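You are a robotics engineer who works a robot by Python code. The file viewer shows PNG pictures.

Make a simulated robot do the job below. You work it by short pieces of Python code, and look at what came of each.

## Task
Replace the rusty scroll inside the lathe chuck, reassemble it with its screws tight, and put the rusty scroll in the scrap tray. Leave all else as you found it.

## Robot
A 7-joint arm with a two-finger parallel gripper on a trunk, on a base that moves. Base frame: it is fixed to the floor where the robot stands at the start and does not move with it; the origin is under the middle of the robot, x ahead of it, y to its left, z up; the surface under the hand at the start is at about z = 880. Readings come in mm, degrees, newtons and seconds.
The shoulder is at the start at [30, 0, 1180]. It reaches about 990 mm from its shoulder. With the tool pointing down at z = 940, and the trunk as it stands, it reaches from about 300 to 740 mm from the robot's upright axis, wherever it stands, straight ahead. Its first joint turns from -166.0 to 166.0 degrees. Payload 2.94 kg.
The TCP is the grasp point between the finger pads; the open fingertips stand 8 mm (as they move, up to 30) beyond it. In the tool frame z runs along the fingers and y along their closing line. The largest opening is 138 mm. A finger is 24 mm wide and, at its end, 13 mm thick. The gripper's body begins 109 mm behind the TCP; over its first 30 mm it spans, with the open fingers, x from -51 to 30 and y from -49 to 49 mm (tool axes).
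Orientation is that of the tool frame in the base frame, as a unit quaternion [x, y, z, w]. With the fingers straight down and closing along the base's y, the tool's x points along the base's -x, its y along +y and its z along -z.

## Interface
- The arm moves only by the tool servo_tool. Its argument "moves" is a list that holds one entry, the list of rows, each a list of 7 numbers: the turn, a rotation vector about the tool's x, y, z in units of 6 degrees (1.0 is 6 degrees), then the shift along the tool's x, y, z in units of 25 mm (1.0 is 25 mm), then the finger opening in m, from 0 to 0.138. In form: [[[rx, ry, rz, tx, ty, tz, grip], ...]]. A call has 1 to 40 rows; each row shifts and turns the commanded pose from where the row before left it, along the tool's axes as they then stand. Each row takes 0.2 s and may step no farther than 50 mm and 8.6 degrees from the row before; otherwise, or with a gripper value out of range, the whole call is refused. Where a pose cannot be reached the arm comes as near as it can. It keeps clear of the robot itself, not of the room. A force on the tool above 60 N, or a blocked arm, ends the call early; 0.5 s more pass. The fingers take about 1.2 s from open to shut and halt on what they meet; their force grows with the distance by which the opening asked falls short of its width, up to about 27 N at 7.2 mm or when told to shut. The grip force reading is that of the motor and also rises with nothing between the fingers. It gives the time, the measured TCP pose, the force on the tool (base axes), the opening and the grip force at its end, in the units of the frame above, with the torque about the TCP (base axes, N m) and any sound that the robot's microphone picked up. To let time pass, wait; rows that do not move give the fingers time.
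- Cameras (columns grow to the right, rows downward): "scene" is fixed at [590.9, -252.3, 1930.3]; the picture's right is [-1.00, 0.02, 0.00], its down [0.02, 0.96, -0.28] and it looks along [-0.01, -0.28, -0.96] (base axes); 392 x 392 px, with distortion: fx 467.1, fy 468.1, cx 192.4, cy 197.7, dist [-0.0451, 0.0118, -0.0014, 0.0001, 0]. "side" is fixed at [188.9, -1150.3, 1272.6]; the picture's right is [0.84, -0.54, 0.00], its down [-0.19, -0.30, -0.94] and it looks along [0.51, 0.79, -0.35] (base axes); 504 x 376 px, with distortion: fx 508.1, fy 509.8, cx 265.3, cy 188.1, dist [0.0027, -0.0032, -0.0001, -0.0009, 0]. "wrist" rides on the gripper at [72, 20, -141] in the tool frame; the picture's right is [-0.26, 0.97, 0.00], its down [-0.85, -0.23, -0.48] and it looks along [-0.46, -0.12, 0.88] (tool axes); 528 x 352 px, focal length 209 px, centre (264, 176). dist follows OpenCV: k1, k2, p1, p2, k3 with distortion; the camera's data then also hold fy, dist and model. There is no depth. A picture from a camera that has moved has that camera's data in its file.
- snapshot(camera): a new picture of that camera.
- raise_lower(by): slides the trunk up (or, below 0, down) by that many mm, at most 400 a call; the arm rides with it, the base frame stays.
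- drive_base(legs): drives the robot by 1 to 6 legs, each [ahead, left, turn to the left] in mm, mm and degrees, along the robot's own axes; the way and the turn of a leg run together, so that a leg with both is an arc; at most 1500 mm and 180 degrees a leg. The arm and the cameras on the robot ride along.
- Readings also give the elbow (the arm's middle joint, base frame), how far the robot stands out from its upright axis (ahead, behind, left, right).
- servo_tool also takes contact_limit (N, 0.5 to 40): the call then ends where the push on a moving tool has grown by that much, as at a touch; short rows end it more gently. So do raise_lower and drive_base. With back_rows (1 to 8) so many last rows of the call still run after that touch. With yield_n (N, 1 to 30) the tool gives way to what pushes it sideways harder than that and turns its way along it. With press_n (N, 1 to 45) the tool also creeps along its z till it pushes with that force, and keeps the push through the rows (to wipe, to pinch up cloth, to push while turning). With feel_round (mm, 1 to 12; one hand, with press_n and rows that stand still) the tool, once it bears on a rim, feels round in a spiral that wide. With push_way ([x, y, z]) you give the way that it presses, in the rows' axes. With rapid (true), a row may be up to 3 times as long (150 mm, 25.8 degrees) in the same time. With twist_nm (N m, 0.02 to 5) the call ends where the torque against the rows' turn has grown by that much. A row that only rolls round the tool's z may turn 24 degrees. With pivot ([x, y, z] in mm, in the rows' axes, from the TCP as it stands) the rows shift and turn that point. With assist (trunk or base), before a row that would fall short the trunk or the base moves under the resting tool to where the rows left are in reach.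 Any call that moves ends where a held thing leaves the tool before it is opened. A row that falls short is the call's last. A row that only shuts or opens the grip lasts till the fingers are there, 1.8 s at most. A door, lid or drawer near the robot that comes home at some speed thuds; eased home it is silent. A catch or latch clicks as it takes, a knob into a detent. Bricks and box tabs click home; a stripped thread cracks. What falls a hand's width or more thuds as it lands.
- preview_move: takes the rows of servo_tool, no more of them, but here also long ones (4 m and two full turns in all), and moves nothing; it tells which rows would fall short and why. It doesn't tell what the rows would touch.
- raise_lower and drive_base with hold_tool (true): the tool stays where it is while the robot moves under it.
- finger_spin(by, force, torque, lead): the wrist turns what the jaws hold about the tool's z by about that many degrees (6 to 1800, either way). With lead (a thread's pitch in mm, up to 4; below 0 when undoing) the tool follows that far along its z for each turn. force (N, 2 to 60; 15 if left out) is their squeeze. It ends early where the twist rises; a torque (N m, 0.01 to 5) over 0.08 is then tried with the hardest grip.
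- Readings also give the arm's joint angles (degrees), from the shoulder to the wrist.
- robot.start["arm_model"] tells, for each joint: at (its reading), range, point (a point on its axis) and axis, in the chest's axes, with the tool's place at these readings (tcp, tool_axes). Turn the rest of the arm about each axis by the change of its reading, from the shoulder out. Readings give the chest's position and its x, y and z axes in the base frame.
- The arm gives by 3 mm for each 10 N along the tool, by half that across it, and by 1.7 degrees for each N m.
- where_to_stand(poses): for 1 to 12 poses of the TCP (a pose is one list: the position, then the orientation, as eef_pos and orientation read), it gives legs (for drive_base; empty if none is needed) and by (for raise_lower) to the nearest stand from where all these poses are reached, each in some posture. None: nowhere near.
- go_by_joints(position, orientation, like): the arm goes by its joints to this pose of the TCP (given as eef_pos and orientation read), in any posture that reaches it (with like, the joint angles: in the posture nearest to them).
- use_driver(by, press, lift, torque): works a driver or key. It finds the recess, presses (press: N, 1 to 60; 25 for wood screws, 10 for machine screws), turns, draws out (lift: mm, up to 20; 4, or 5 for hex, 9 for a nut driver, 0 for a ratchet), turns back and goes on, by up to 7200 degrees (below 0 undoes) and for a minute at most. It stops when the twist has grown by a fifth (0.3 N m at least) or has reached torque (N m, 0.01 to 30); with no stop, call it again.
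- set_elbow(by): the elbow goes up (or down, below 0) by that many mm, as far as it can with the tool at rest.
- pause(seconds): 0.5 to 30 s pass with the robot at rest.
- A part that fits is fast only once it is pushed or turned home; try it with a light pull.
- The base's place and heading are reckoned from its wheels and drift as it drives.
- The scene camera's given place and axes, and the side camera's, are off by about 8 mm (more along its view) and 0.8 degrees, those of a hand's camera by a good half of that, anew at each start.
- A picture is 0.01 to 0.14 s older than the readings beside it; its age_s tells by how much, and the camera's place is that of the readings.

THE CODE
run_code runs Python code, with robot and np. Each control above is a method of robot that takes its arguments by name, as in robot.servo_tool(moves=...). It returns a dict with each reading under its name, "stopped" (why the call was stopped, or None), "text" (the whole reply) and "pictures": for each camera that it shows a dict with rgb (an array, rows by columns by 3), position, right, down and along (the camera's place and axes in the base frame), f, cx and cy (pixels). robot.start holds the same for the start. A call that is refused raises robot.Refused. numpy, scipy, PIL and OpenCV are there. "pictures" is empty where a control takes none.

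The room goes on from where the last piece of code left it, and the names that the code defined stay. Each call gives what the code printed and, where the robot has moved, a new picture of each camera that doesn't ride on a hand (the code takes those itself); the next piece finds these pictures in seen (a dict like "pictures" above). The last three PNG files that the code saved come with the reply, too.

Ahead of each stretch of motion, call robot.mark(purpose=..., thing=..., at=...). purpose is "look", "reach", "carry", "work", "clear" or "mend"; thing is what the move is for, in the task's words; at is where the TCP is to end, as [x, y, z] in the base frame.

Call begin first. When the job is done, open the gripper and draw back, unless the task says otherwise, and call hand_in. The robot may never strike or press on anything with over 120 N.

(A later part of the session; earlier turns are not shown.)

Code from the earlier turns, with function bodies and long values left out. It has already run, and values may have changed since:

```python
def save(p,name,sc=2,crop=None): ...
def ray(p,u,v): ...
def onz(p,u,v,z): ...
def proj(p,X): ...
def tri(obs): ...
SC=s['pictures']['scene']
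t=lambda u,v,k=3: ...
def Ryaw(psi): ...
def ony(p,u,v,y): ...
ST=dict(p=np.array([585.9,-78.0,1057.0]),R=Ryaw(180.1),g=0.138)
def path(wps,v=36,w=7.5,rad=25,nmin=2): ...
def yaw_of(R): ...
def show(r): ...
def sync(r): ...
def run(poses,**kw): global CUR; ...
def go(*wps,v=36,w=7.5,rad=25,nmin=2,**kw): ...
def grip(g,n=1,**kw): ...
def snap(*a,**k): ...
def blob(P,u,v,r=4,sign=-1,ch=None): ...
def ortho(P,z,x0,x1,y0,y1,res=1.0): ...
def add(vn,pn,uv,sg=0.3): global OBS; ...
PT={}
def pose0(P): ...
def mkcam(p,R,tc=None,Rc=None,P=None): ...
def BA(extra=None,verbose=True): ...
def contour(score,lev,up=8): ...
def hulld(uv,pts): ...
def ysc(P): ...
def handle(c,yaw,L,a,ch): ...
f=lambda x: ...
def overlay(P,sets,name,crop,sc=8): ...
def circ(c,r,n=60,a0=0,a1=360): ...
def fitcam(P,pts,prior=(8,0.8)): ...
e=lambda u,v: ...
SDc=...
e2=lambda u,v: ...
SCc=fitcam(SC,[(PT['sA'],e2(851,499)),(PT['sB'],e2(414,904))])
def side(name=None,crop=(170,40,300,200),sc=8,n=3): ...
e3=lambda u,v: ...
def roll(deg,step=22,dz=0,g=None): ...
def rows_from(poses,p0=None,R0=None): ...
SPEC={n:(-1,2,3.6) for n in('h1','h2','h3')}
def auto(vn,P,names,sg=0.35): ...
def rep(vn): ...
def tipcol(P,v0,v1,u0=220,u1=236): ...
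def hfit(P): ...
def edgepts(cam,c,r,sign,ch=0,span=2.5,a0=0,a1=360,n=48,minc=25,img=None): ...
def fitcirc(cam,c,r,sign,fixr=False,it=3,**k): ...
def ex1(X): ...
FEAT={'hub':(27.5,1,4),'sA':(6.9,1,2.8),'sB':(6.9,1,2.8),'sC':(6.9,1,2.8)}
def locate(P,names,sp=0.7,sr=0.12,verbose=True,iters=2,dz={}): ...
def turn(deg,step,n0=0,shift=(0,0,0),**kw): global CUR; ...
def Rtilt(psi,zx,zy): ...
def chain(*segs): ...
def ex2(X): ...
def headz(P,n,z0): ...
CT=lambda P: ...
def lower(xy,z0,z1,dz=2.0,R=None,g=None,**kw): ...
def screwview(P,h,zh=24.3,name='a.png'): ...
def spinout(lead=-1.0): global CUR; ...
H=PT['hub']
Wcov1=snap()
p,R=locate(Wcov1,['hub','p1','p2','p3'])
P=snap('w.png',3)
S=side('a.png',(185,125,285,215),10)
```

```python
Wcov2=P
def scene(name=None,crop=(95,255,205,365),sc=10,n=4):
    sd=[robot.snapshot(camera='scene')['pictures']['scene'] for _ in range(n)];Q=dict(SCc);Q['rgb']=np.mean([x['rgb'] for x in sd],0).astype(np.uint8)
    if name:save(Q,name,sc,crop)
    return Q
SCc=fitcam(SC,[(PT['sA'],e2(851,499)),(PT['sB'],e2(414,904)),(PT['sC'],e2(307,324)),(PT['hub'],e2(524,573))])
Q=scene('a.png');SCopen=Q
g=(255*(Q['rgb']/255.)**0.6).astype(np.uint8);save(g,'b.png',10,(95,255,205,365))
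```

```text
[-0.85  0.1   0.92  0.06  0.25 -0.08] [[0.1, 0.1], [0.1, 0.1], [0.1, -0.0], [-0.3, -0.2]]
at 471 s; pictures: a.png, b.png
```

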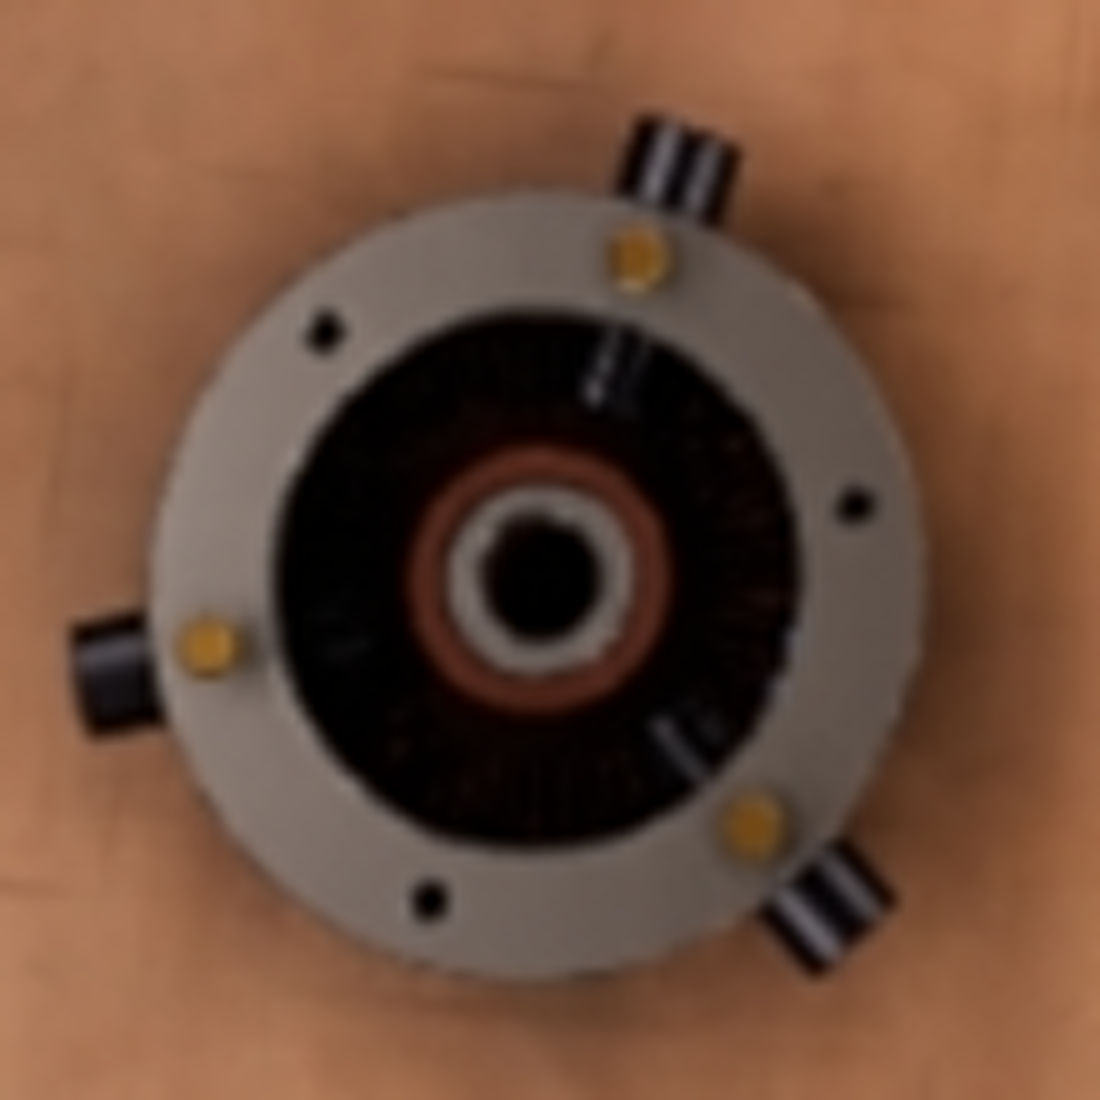

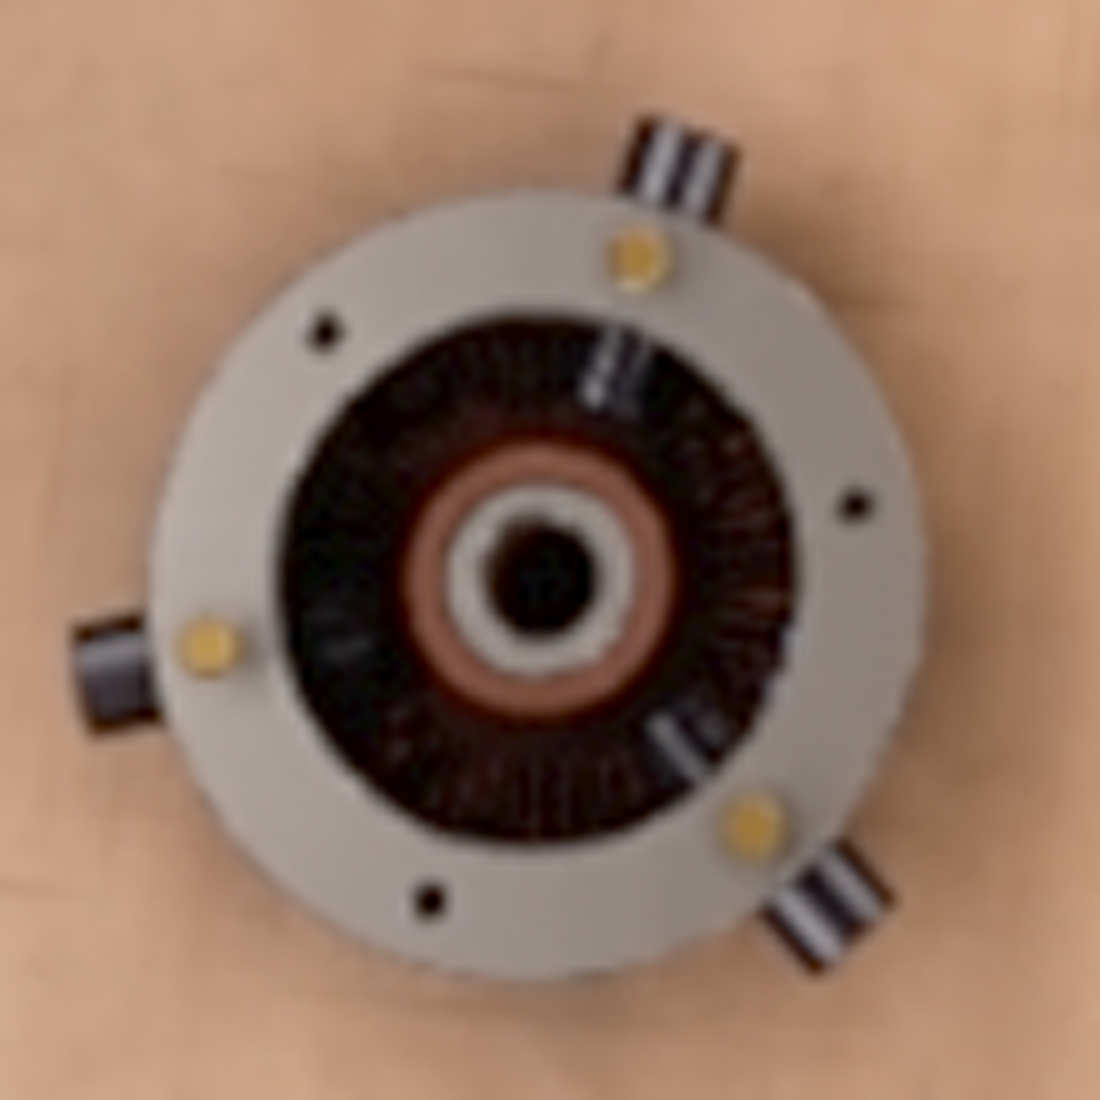

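```python
CC=PT['hub'][:2].copy()
ang=np.degrees(np.arctan2(*(PT['sA'][:2]-CC)[::-1]))%360-180;RP=np.mean([np.linalg.norm(PT[n][:2]-CC) for n in('sA','sB','sC')]);print(ang,RP)
def pol(r,a,z): return np.array([CC[0]+r*np.cos(np.radians(a)),CC[1]+r*np.sin(np.radians(a)),z])
ANG={'F':ang,'L':ang+120,'R':ang+240}
for k,uv in(('F',(208,649)),('L',(752,826)),('R',(637,259))): print(k,onz(SCc,*e2(*uv),955).round(1),pol(RP,ANG[k],955).round(1))
ST['p'],ST['R']=np.array([555,125,925.6]),Ryaw(180)
r=run([(np.array([555,125,924.2]),ST['R'],0.0),(np.array([555,125,924.2]),ST['R'],0.066)])
robot.mark(purpose="clear",thing="chuck cover",at=[555,125,975])
r=grip(68) if r['width']<62 else r
Wcov3=snap()
q=pol(RP,ANG['L'],995)
robot.mark(purpose="reach",thing="pinion pin 1",at=[*q[:2].round(1),977])
r=go(([555,125,975],None,None),([600,-80,1015],155,40),([*q[:2],1015],134,24),(q,ANG['L'],24),v=32,w=8,rad=18)
P=snap('w.png',3);save(255*(P['rgb']/255.)**0.6//1,'x.png',1) if False else None
g=(255*(P['rgb']/255.)**0.6).astype(np.uint8);save(g,'a.png',7,(190,100,350,260))
```

```text
11.354689184978952 67.46329726364714
F [ 741.9 -277.3  955. ] [ 742.7 -277.5  955. ]
L [ 631.7 -240.7  955. ] [ 632.  -240.1  955. ]
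R [ 654.5 -354.3  955. ] [ 655.  -354.7  955. ]
t 471.7 pos [554.3, 124.2, 924.1] d [-0.7 -0.8 -0.1] yaw 180.0 z [ 0.  0. -1.] F [0.0, -0.4, -0.8] T [0.01, -0.02, -0.01] w 65.4 gf 0.0 j [-30.0, 33.9, 10.9, 110.4, -10.2, 36.6, 47.3] stop None
   >> joints allow a turn about the tool's z of: [180.0, -260.0]
pic 40 [ 483.3  142.6 1065.4] [554.3 124.2 924.1]
t 475.6 pos [630.0, -241.0, 995.3] d [-2.  -0.9  0.3] yaw 131.2 z [-0.002 -0.004 -1.   ] F [-0.1, -0.5, 0.0] T [-0.03, -0.04, 0.01] w 24.2 gf 0.0 j [4.2, 23.4, -6.6, 112.5, 3.3, 44.4, 36.2] stop None
   >> joints allow a turn about the tool's z of: [180.0, -260.0]
pic 41 [ 599.  -173.2 1136.5] [ 630.  -241.   995.3]
at 476 s; pictures: scene, side, w.png, a.png
```

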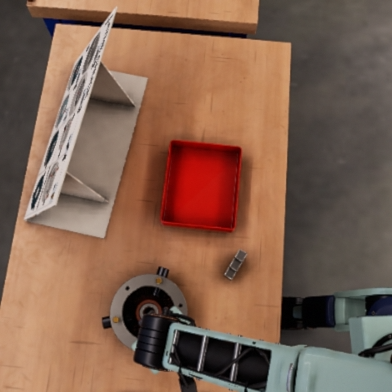

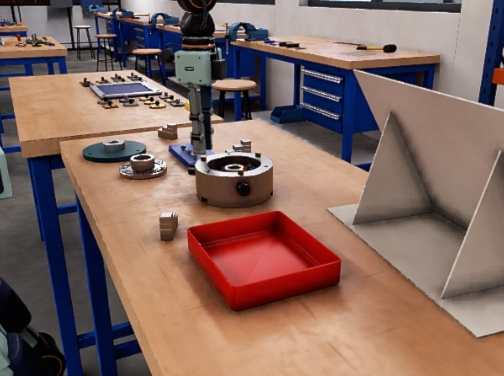

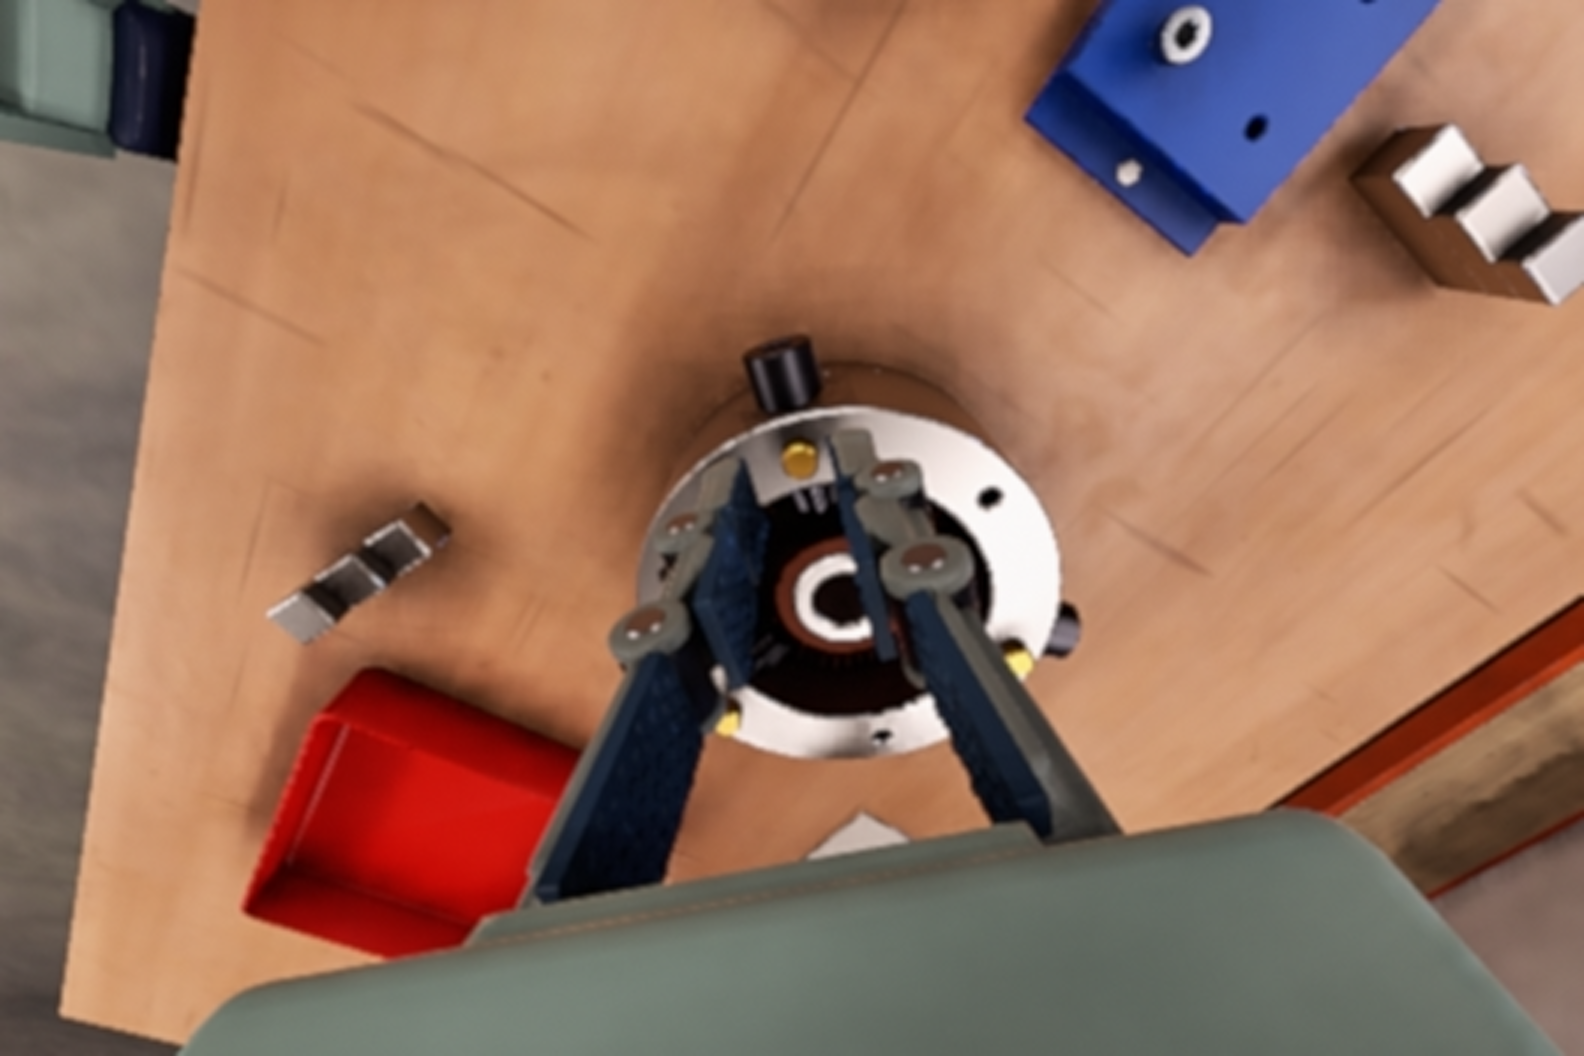

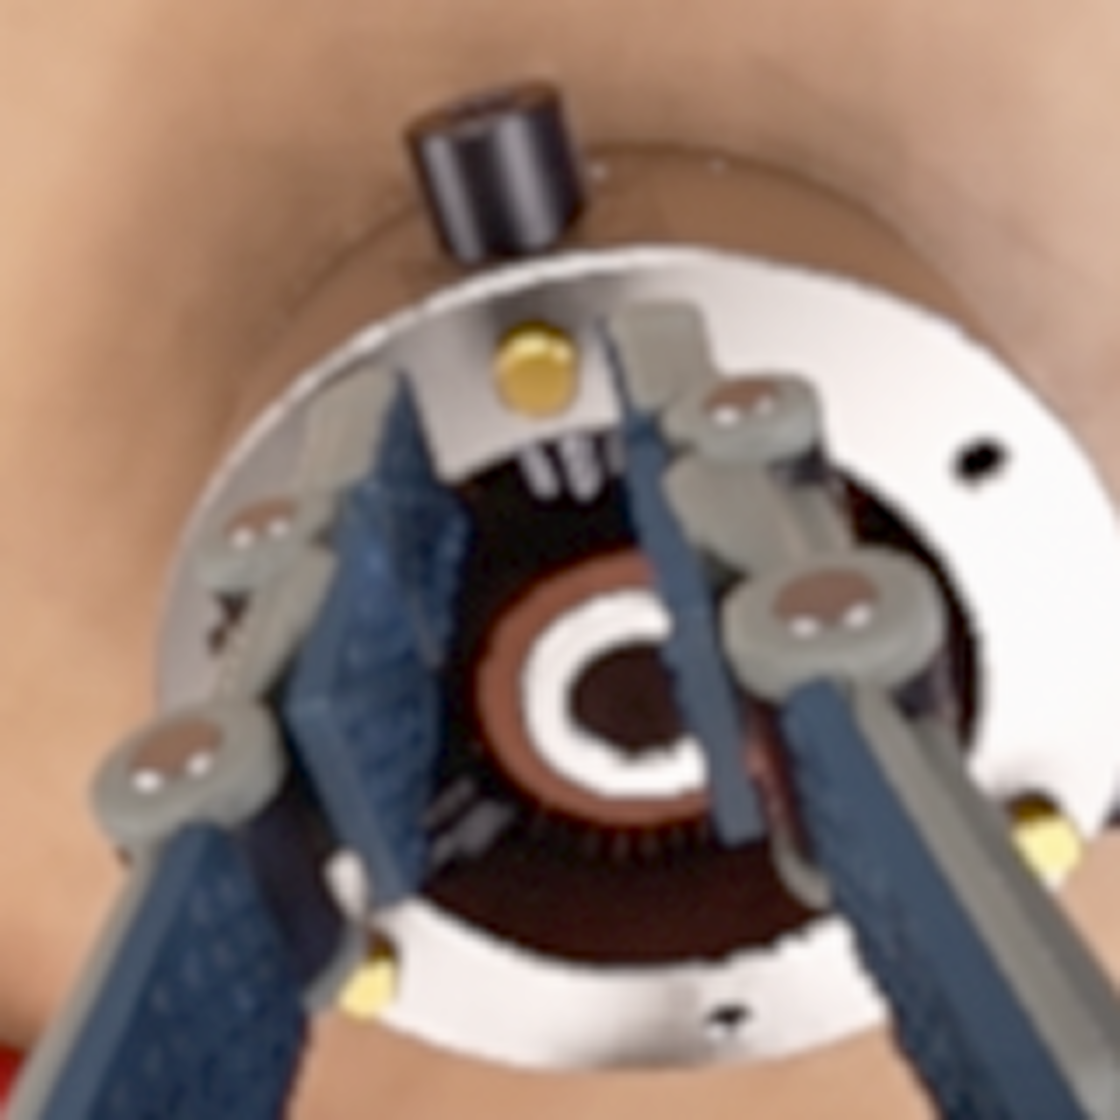

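```python
W41=P;p,R=locate(P,['p1','b1'])
cam=P['cam'];Sopen=S
e4=lambda u,v:(190+u/7-.5,100+v/7-.5);e5=lambda u,v:(185+u/10-.5,125+v/10-.5)
print('tB',tri([(cam,*e4(980,462)),(SDc,*e5(433,291)),(SCc,*e2(430,901))]),PT['sB'])
print('tC',tri([(cam,*e4(728,1016)),(SDc,*e5(811,412)),(SCc,*e2(324,332))]),PT['sC'])
print('tA',tri([(SDc,*e5(231,458)),(SCc,*e2(854,505))]),PT['sA'])
print('pinL',tri([(cam,*e4(537,377)),(SDc,*e5(185,316)),(SCc,*e2(752,826))]))
print('pinF',tri([(cam,*e4(1050,850)),(SDc,*e5(731,272)),(SCc,*e2(208,649))]))
print('pinR',tri([(cam,*e4(366,992)),(SDc,*e5(558,442)),(SCc,*e2(637,259))]))
print('boss',tri([(cam,*e4(632,693)),(SDc,*e5(492,424)),(SCc,*e2(541,580))]))
print('pinion R end',tri([(SDc,*e5(592,648)),(SCc,*e2(693,130))]))
for z in(924,927,930):
    print(z,[ (round(float(np.hypot(*(X[:2]-CC))),1),round(float(np.degrees(np.arctan2(*(X[:2]-CC)[::-1]))%360),1)) for X in [onz(cam,*e4(405,128),z),onz(cam,*e4(562,88),z),onz(SCc,*e2(645,113),z),onz(SCc,*e2(741,147),z),onz(SCc,*e2(68,624),z),onz(SCc,*e2(90,740),z),onz(SCc,*e2(897,902),z),onz(SCc,*e2(820,976),z)]])
print([round(float(np.hypot(*(onz(SCc,*e2(*uv),936)[:2]-CC))),1) for uv in((600,408),(665,718),(355,645))])
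print('scroll hub',fitcirc(cam,[*CC,935],26.5,1,span=3,a0=150,a1=300))
```

```text
loc [ 630.2 -241.2  995.2] yaw 131.2 z [-0.0031 -0.0039 -1.    ] corr [-0.32 -0.19 -0.23 -0.02  0.03  0.  ] res [('p1', [-0.0, 0.1]), ('b1', [-0.0, -0.1])]
tB (array([ 698.1, -227.1,  942.7]), [0.5, 0.8, 0.4]) [ 698.2243577  -226.8275413   964.70542898]
tC (array([ 721.3, -342.2,  943. ]), [1.1, 1.7, 0.7]) [ 721.16888658 -341.41177138  964.71629052]
tA (array([ 610.7, -304.3,  942.3]), [0.2, 0.2]) [ 610.4899577  -304.04135534  964.7051298 ]
pinL (array([ 631.8, -240.5,  951.1]), [0.9, 0.8, 0.1])
pinF (array([ 742.9, -277.7,  953. ]), [0.5, 1.1, 0.7])
pinR (array([ 655. , -355.3,  952.6]), [0.6, 1.1, 0.8])
boss (array([ 675.8, -291.2,  933.9]), [1.8, 1.6, 0.6])
pinion R end (array([ 645.2, -385.5,  921.8]), [0.7, 0.7])
924 [(100.5, 138.0), (99.9, 124.6), (100.4, 257.4), (99.8, 244.8), (99.9, 4.0), (99.3, 18.0), (98.9, 137.9), (98.9, 125.4)]
927 [(101.1, 137.7), (100.5, 124.6), (100.0, 257.3), (99.5, 244.7), (99.4, 4.1), (98.8, 18.1), (98.8, 138.0), (98.8, 125.5)]
930 [(101.6, 137.4), (101.1, 124.6), (99.7, 257.1), (99.2, 244.5), (98.8, 4.2), (98.3, 18.2), (98.8, 138.0), (98.8, 125.6)]
[37.1, 38.8, 39.9]
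scroll hub (array([ 675.37925351, -289.78689654,  935.        ]), np.float64(27.208089069763844), np.float64(0.09207398828603175), 48)
at 476 s; pictures: none, as the robot has not moved
```

```python
ZB=943.0
for k in'ABC': PT['t'+k]=np.r_[PT['s'+k][:2],ZB];SPEC['t'+k]=(-1,1,3.6)
for k in'FLR': PT['n'+k]=pol(RP,ANG[k],952.3);PT['o'+k]=pol(RP,ANG[k],ZB);SPEC['o'+k]=(-1,1,3.2)
q=PT['nL']
ST['p']=ST['p']+0.45*(p-ST['p'])
r=go(([*q[:2],975.3],ANG['L'],20),v=6)
P=snap();p,R=locate(P,['p1','b1','tB']);print(R.T@(q-p))
r=grip(0)
P=snap();WpinL=P;p,R=locate(P,['p1','b1','tB']);print(R.T@(q-p))
robot.mark(purpose="carry",thing="pinion pin 1",at=[724.6,-90.4,935])
r=go(([*q[:2],1012],None,None),v=7,contact_limit=20)
P=snap('w.png',8,crop=(210,95,320,195));S=side('a.png',(185,115,235,175),14)
```

```text
t 477.0 pos [631.2, -240.9, 976.5] d [-0.8 -0.8  1.2] yaw 131.3 z [-0.002 -0.004 -1.   ] F [0.6, -1.4, 0.5] T [0.01, 0.05, 0.02] w 20.9 gf 0.0 j [4.3, 25.7, -6.4, 112.9, 3.7, 41.8, 36.0] stop None
   >> joints allow a turn about the tool's z of: [180.0, -260.0]
pic 42 [ 599.5 -171.3 1118.1] [ 631.2 -240.9  976.5]
loc [ 632.  -240.2  976.5] yaw 131.4 z [-0.0032 -0.0055 -1.    ] corr [ 0.53 -0.19 -0.41 -0.13  0.05  0.05] res [('p1', [-0.1, 0.1]), ('b1', [-0.2, -0.1]), ('tB', [0.6, 0.0])]
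[ 0.04519529  0.21044902 24.16262926]
t 477.8 pos [631.2, -240.9, 976.5] d [-0.8 -0.8  1.2] yaw 131.3 z [-0.002 -0.004 -1.   ] F [1.0, -0.4, -0.2] T [-0.02, -0.01, -0.02] w 12.1 gf 26.6 j [4.3, 25.6, -6.4, 112.9, 3.7, 41.8, 36.0] stop None
   >> mean force: [-0.12, 0.06, -0.14]
   >> joints allow a turn about the tool's z of: [180.0, -260.0]
pic 43 [ 599.5 -171.2 1118. ] [ 631.2 -240.9  976.5]
loc [ 632.  -240.2  976.4] yaw 131.4 z [-0.0031 -0.0055 -1.    ] corr [ 0.51 -0.23 -0.42 -0.13  0.05  0.04] res [('p1', [-0.1, 0.1]), ('b1', [-0.2, -0.1]), ('tB', [0.5, 0.0])]
[2.08165233e-02 2.15684302e-01 2.41036901e+01]
t 479.8 pos [631.2, -240.9, 1012.2] d [-0.8 -0.8  0.2] yaw 131.3 z [-0.002 -0.004 -1.   ] F [0.9, 0.6, -1.1] T [-0.02, 0.01, 0.02] w 12.1 gf 27.0 j [3.9, 21.9, -6.8, 111.4, 3.1, 47.0, 36.5] stop None
   >> joints allow a turn about the tool's z of: [180.0, -260.0]
pic 44 [ 600.4 -171.3 1153.9] [ 631.2 -240.9 1012.2]
at 480 s; pictures: scene, side, w.png, a.png
```

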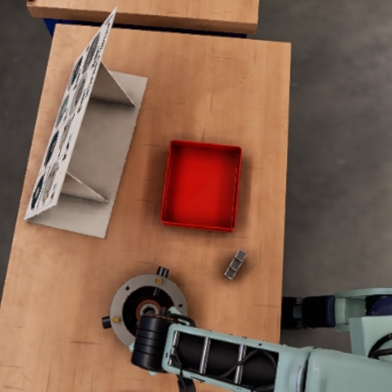

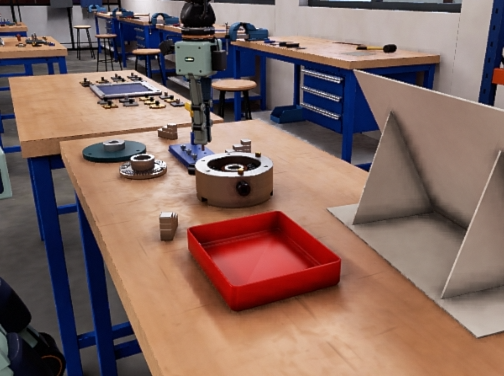

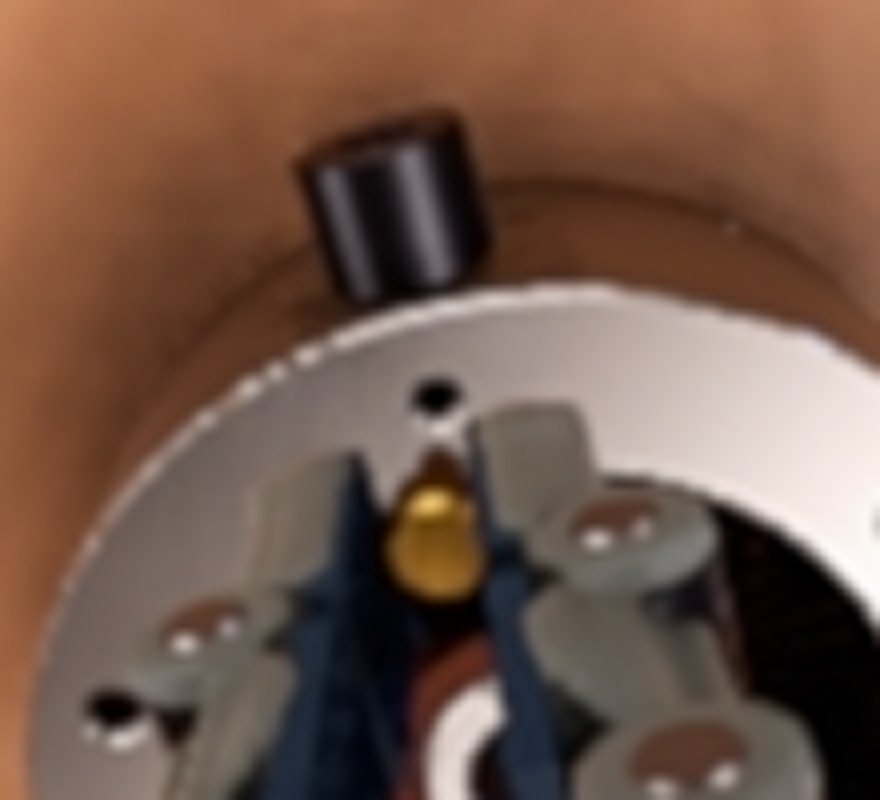

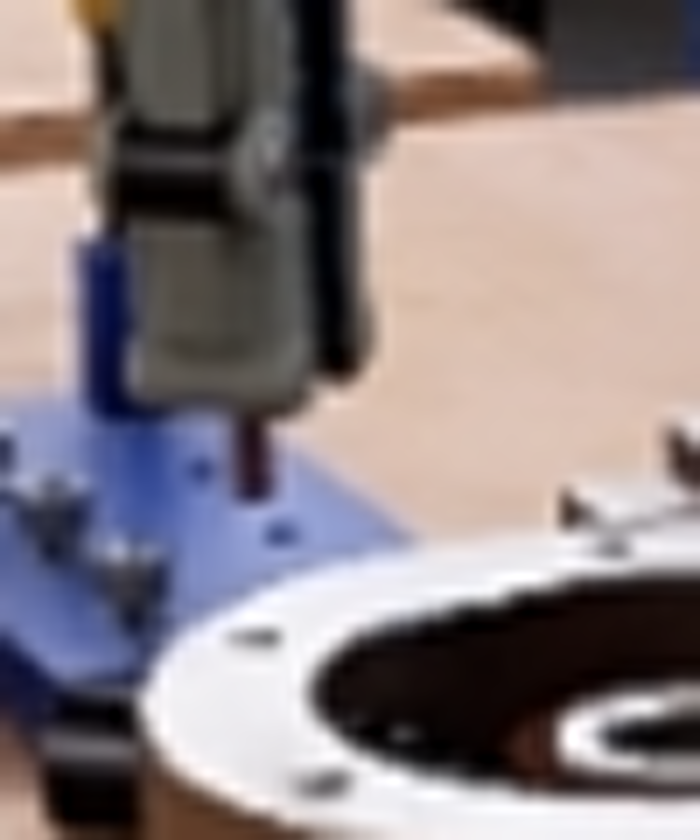

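```python
W44=P;p44,R44=locate(P,['p1','b1'])
h=PT['p1']
r=go(([700,-125,1000],138,None),([*h[:2],980],142,None),([*h[:2],951],142,None),v=24,rad=12)
P=snap('b.png',3);p,R=locate(P,['p2','p3','h3x'][:1]+['b1']);print('hole in tool',R.T@(h-p))
def pinview(P,h,zh=24.1,name='a.png'):
    ct=CT(P)
    overlay(P,[proj(ct,circ([0,0,zh],6.2,20)),proj(ct,circ([0,0,zh+23.3],2.9,14)),proj(P['cam'],circ(h,3.3,14))],name,(245,135,285,175),24)
pinview(P,h)
```

```text
loc [ 631.8 -240.4 1012.4] yaw 131.3 z [-0.0028 -0.0044 -1.    ] corr [-0.07 -0.35 -0.26 -0.04  0.02 -0.03] res [('p1', [-0.1, 0.2]), ('b1', [0.1, -0.2])]
t 482.4 pos [724.4, -90.7, 949.1] d [-0.2 -0.3 -1.9] yaw 142.2 z [-0.001 -0.002 -1.   ] F [-1.0, 0.5, -0.2] T [0.04, -0.02, 0.03] w 12.1 gf 26.1 j [-9.1, 39.6, -1.7, 93.1, 1.5, 47.5, 44.7] stop None
   >> joints allow a turn about the tool's z of: [170.0, -260.0]
pic 45 [ 682.   -32.  1089.7] [724.4 -90.7 949.1]
loc [725.8 -91.1 948.6] yaw 142.1 z [-2.7e-03 -2.0e-04 -1.0e+00] corr [ 0.51  0.25 -0.28  0.03 -0.02 -0.04] res [('p2', [-0.0, 0.2]), ('b1', [0.1, -0.3])]
hole in tool [1.24881475e+00 1.65647265e-02 5.36844672e+01]
at 482 s; pictures: scene, side, b.png, a.png
```

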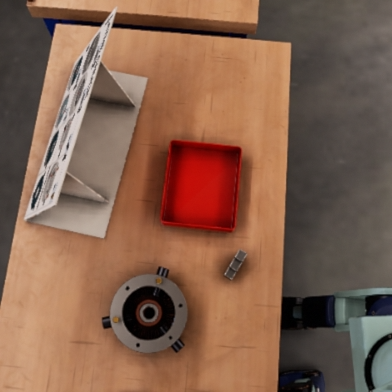

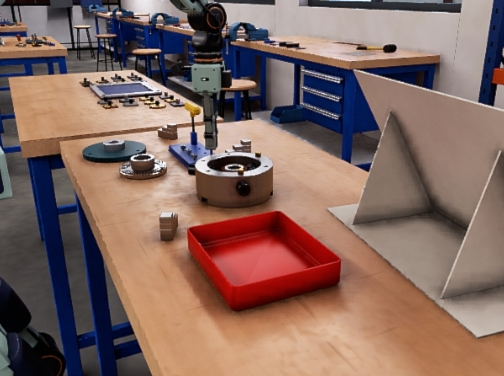

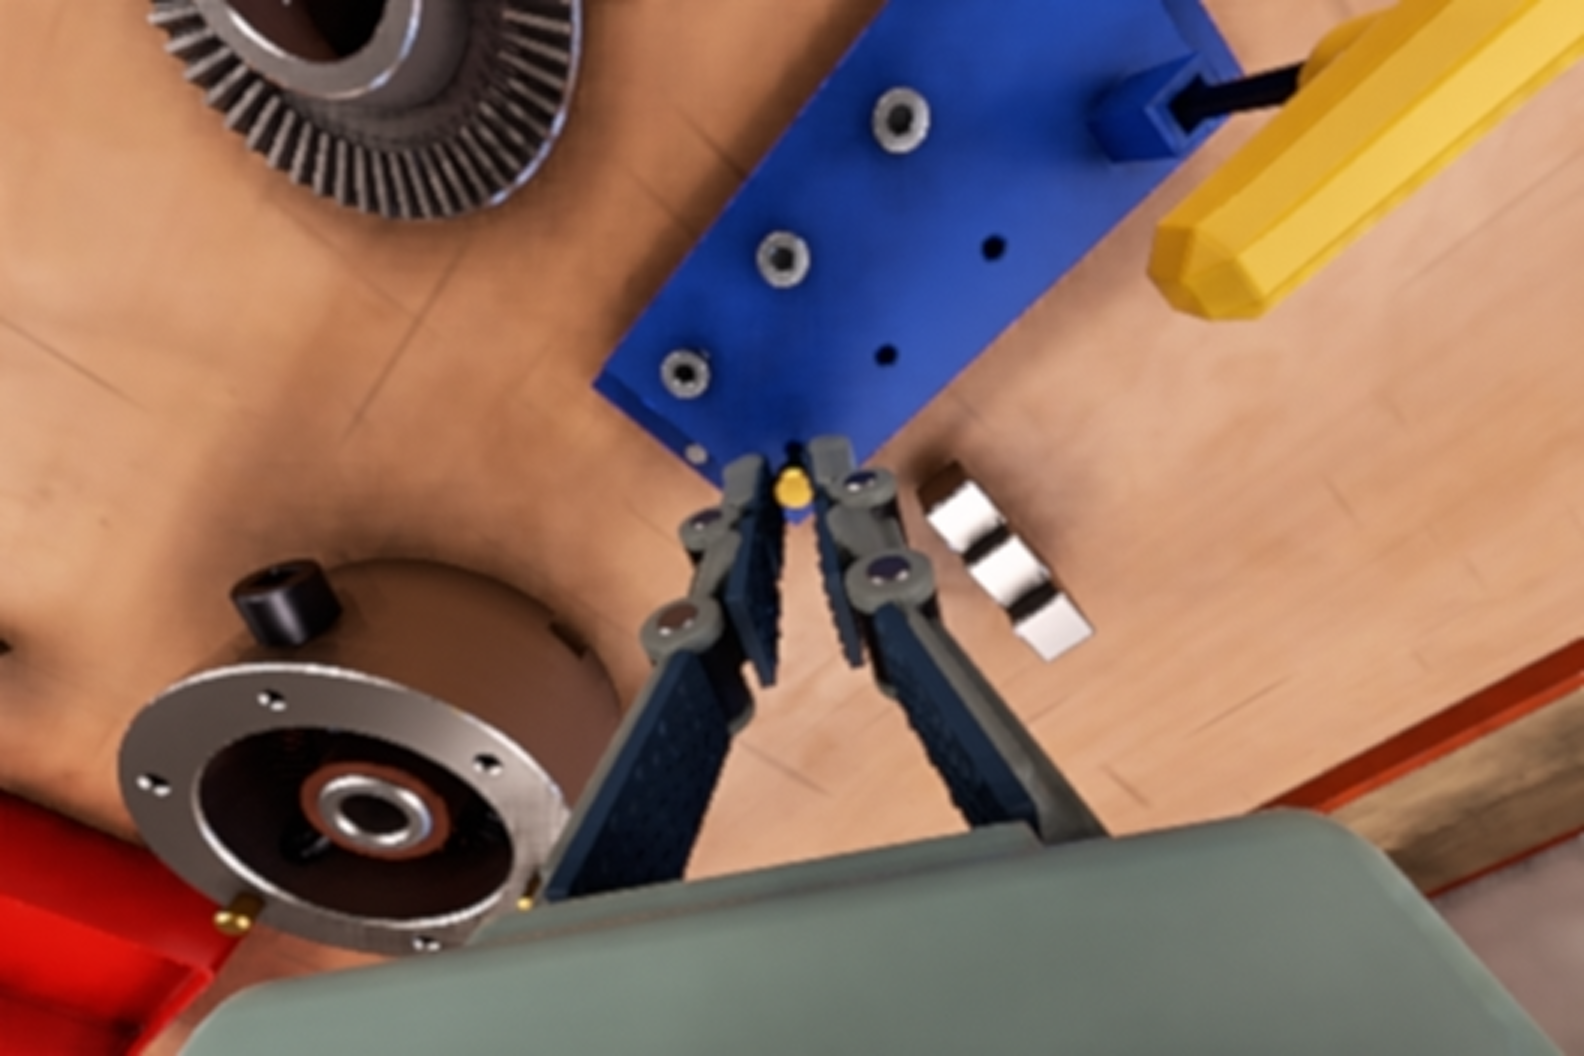

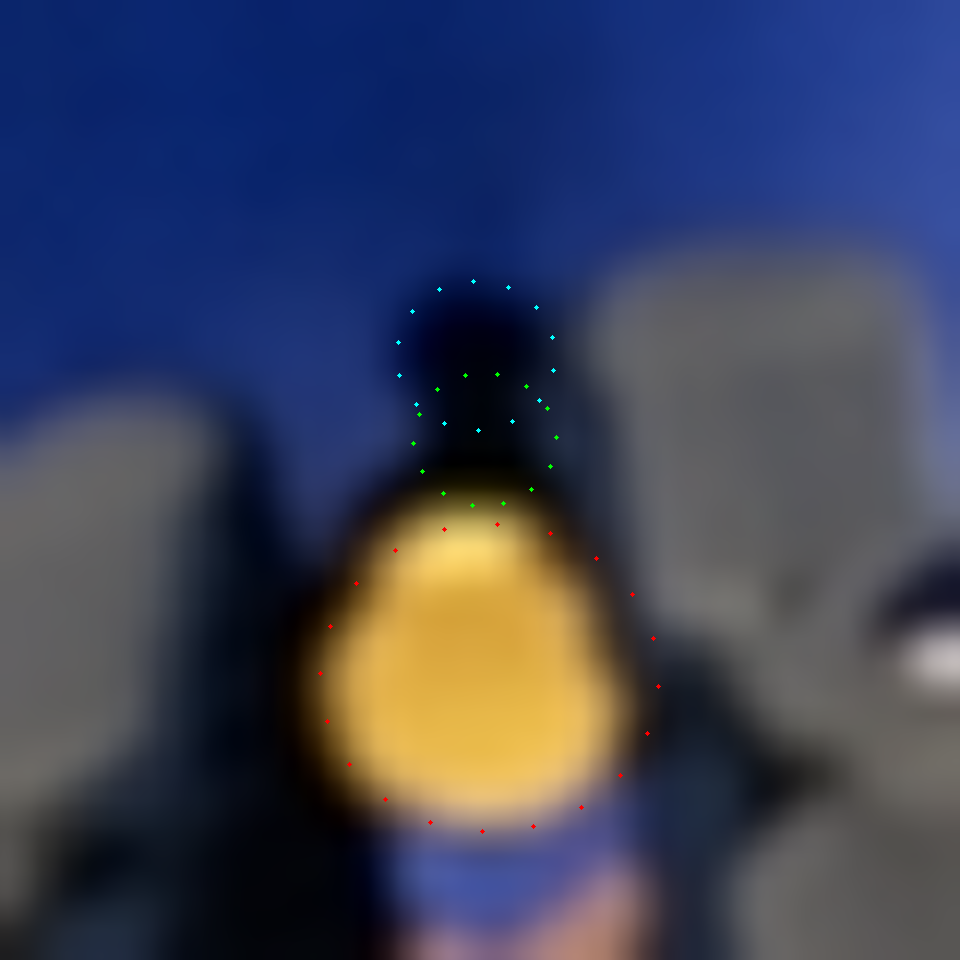

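```python
ST['p']=ST['p']+0.5*(p-ST['p'])
r=lower(h[:2],947,924,dz=2.3,contact_limit=3)
P=snap('w.png',8,crop=(210,95,320,195));p,R=locate(P,['p2','p3']);print('hole in tool',R.T@(h-p))
```

```text
t 485.2 pos [724.9, -89.8, 929.6] d [0.3 0.6 5.6] yaw 142.2 z [ 0.001 -0.003 -1.   ] F [0.6, -0.5, 0.5] T [-0.04, 0.01, -0.01] w 12.1 gf 26.9 j [-9.3, 41.4, -1.8, 93.6, 1.6, 45.1, 44.9] stop stopped in row 11: the force on the tool changed by as much as was asked; the commanded pose now lies on the row's line, as far along as the tool got
   >> joints allow a turn about the tool's z of: [170.0, -260.0]
   >> stopped in row 11: the force on the tool changed by as much as was asked; the commanded pose now lies on the row's line, as far along as the tool got
pic 46 [ 681.1  -30.2 1069.6] [724.9 -89.8 929.6]
loc [724.7 -90.1 929.1] yaw 142.1 z [-9.0e-04 -2.1e-03 -1.0e+00] corr [-0.5   0.   -0.06  0.    0.01  0.01] res [('p2', [-0.1, -0.0]), ('p3', [0.0, -0.0])]
hole in tool [-0.05519868 -0.14451478 34.20209818]
at 485 s; pictures: scene, side, w.png
```

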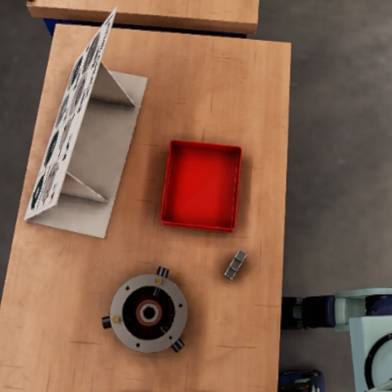

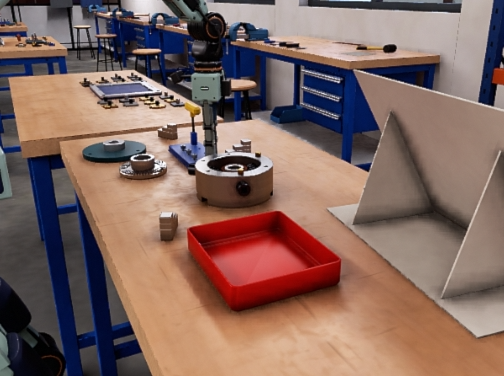

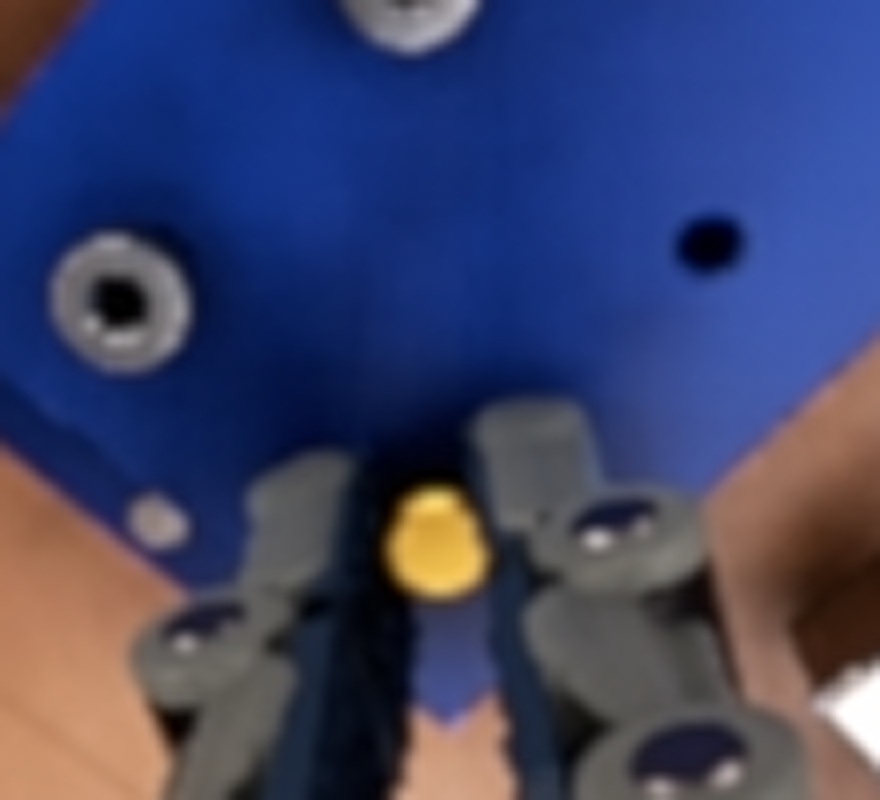

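```python
robot.mark(purpose="clear",thing="pinion pin 1",at=[724.6,-90.4,965])
ST['p'],ST['R']=np.array([724.6,-90.3,929.3]),Ryaw(142)
r=grip(22)
q=pol(94.5,ANG['L'],940)
robot.mark(purpose="reach",thing="pinion 1",at=[*q.round(1)])
r=go(([724.6,-90.3,975],None,None),([640,-190,1000],133,36),([*q[:2],995],ANG['L'],36),([*q[:2],972],None,None),v=28,rad=14)
P=snap('w.png',7,crop=(190,80,350,240));p,R=locate(P,['b1','tB','tA']);print(R.T@(q-p))
def cyl(a,r0,r1,rad,z=922,n=16):
    o=[];d=np.array([np.cos(np.radians(a)),np.sin(np.radians(a)),0]);tn=np.array([-d[1],d[0],0]);th=np.linspace(0,2*np.pi,n,endpoint=False)
    for rr in(r0,r1): o.append(np.r_[CC,z]+rr*d+rad*(np.outer(np.cos(th),tn)+np.outer(np.sin(th),[0,0,1])))
    return np.vstack(o)
overlay(P,[proj(P['cam'],cyl(ANG['L'],79.5,99.5,11.5)),proj(P['cam'],circ([*CC,ZB],80)),proj(P['cam'],circ([*CC,ZB],54.5))],'a.png',(220,110,320,210),10)
```

```text
t 485.8 pos [725.5, -88.6, 928.6] d [ 0.9  1.7 -0.7] yaw 142.2 z [ 0.001 -0.003 -1.   ] F [-0.4, 1.2, -0.2] T [-0.04, 0.01, -0.02] w 21.8 gf 0.1 j [-9.4, 41.5, -1.8, 93.6, 1.6, 45.1, 45.0] stop None
   >> mean force: [-0.09, -0.29, 0.14]
   >> joints allow a turn about the tool's z of: [170.0, -260.0]
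t 488.5 pos [612.2, -220.4, 972.0] d [-2.  -0.6  0. ] yaw 131.2 z [ 0.001  0.002 -1.   ] F [0.6, -0.4, 0.1] T [-0.03, 0.0, -0.03] w 35.8 gf 0.1 j [1.9, 23.4, -6.6, 117.6, 4.4, 39.3, 37.5] stop None
   >> joints allow a turn about the tool's z of: [180.0, -270.0]
pic 47 [ 580.2 -152.8 1113.7] [ 612.2 -220.4  972. ]
loc [ 611.9 -219.5  972.2] yaw 131.1 z [ 0.0012  0.0041 -1.    ] corr [-0.51  0.58 -0.07  0.05 -0.04 -0.08] res [('b1', [-0.1, -0.1]), ('tB', [0.3, 0.7]), ('tA', [-0.2, -8.5])]
[-1.83046225  1.32642503 32.18071366]
at 489 s; pictures: scene, side, w.png, a.png
```

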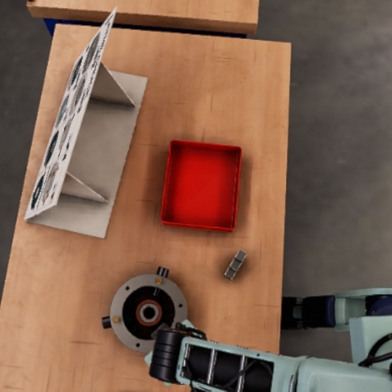

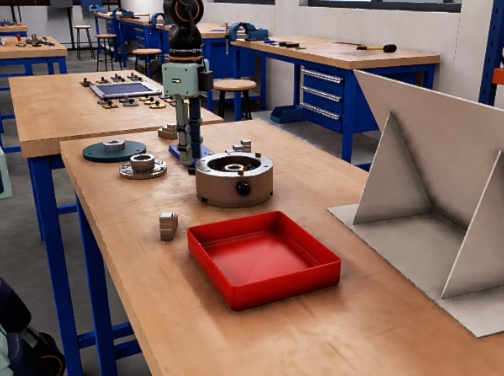

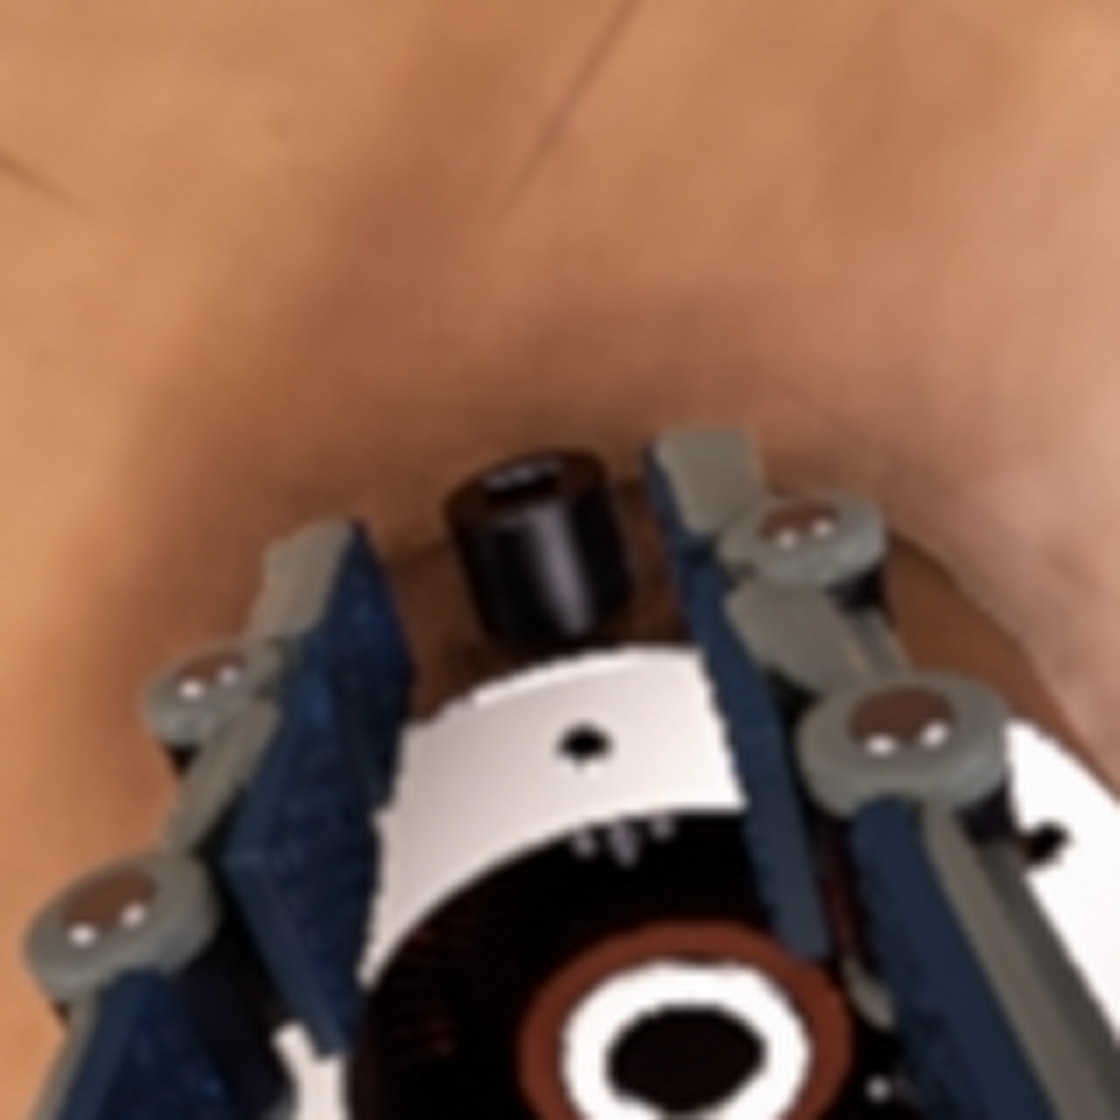

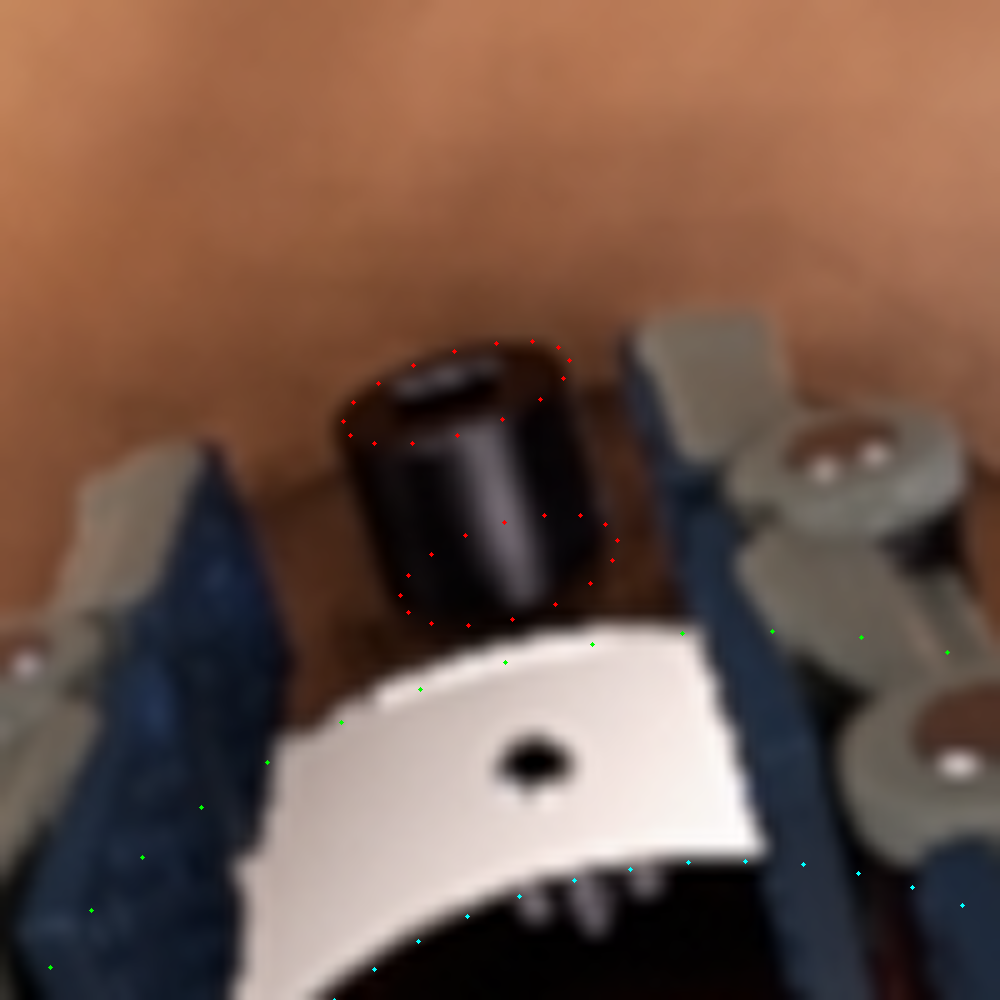

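```python
ST['p']=ST['p']+0.4*(p-ST['p'])
r=go((q,ANG['L'],33),v=9,contact_limit=6)
r=grip(0)
WpgL=snap();p,R=locate(WpgL,['b1','oL']);print(R.T@(q-p))
robot.mark(purpose="work",thing="pinion 1",at=[*pol(118,ANG['L'],940).round(1)])
r=go((pol(117,ANG['L'],940),None,None),v=4,contact_limit=14)
P=snap();g=(255*(P['rgb']/255.)**0.6).astype(np.uint8);save(g,'a.png',8,(210,120,340,260));S=side('b.png',(170,140,240,195),14)
```

```text
t 490.6 pos [616.0, -219.6, 939.8] d [ 1.8  0.2 -0.2] yaw 131.3 z [-0.003  0.003 -1.   ] F [0.8, -0.5, -0.2] T [0.03, -0.01, -0.02] w 33.3 gf 0.1 j [2.4, 27.8, -6.1, 117.7, 5.2, 34.9, 36.8] stop None
   >> joints allow a turn about the tool's z of: [180.0, -270.0]
t 491.2 pos [615.7, -219.8, 939.7] d [ 1.5  0.  -0.3] yaw 131.3 z [-0.005  0.002 -1.   ] F [-0.7, -0.2, -0.2] T [0.01, 0.01, 0.01] w 24.3 gf 26.8 j [2.5, 27.8, -6.1, 117.8, 5.2, 34.9, 36.7] stop None
   >> mean force: [-0.16, -0.08, 0.15]
   >> joints allow a turn about the tool's z of: [180.0, -270.0]
pic 48 [ 582.9 -152.8 1080. ] [ 615.7 -219.8  939.7]
loc [ 615.5 -220.5  938.7] yaw 131.4 z [-0.0063  0.0025 -1.    ] corr [ 0.27 -0.82 -0.43 -0.08  0.08  0.06] res [('b1', [-0.3, -0.1]), ('oL', [0.2, 0.1])]
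[ 1.36675288 -0.56133422 -1.28343334]
t 493.1 pos [601.8, -203.7, 939.2] d [ 2.5 -0.8 -0.8] yaw 131.2 z [-0.006  0.001 -1.   ] F [-0.5, -0.6, 0.6] T [-0.07, 0.01, -0.02] w 24.3 gf 26.8 j [0.2, 26.1, -6.1, 121.0, 5.0, 33.3, 39.0] stop None
   >> joints allow a turn about the tool's z of: [180.0, -270.0]
pic 49 [ 568.3 -135.3 1079.6] [ 601.8 -203.7  939.2]
at 493 s; pictures: scene, side, a.png, b.png
```

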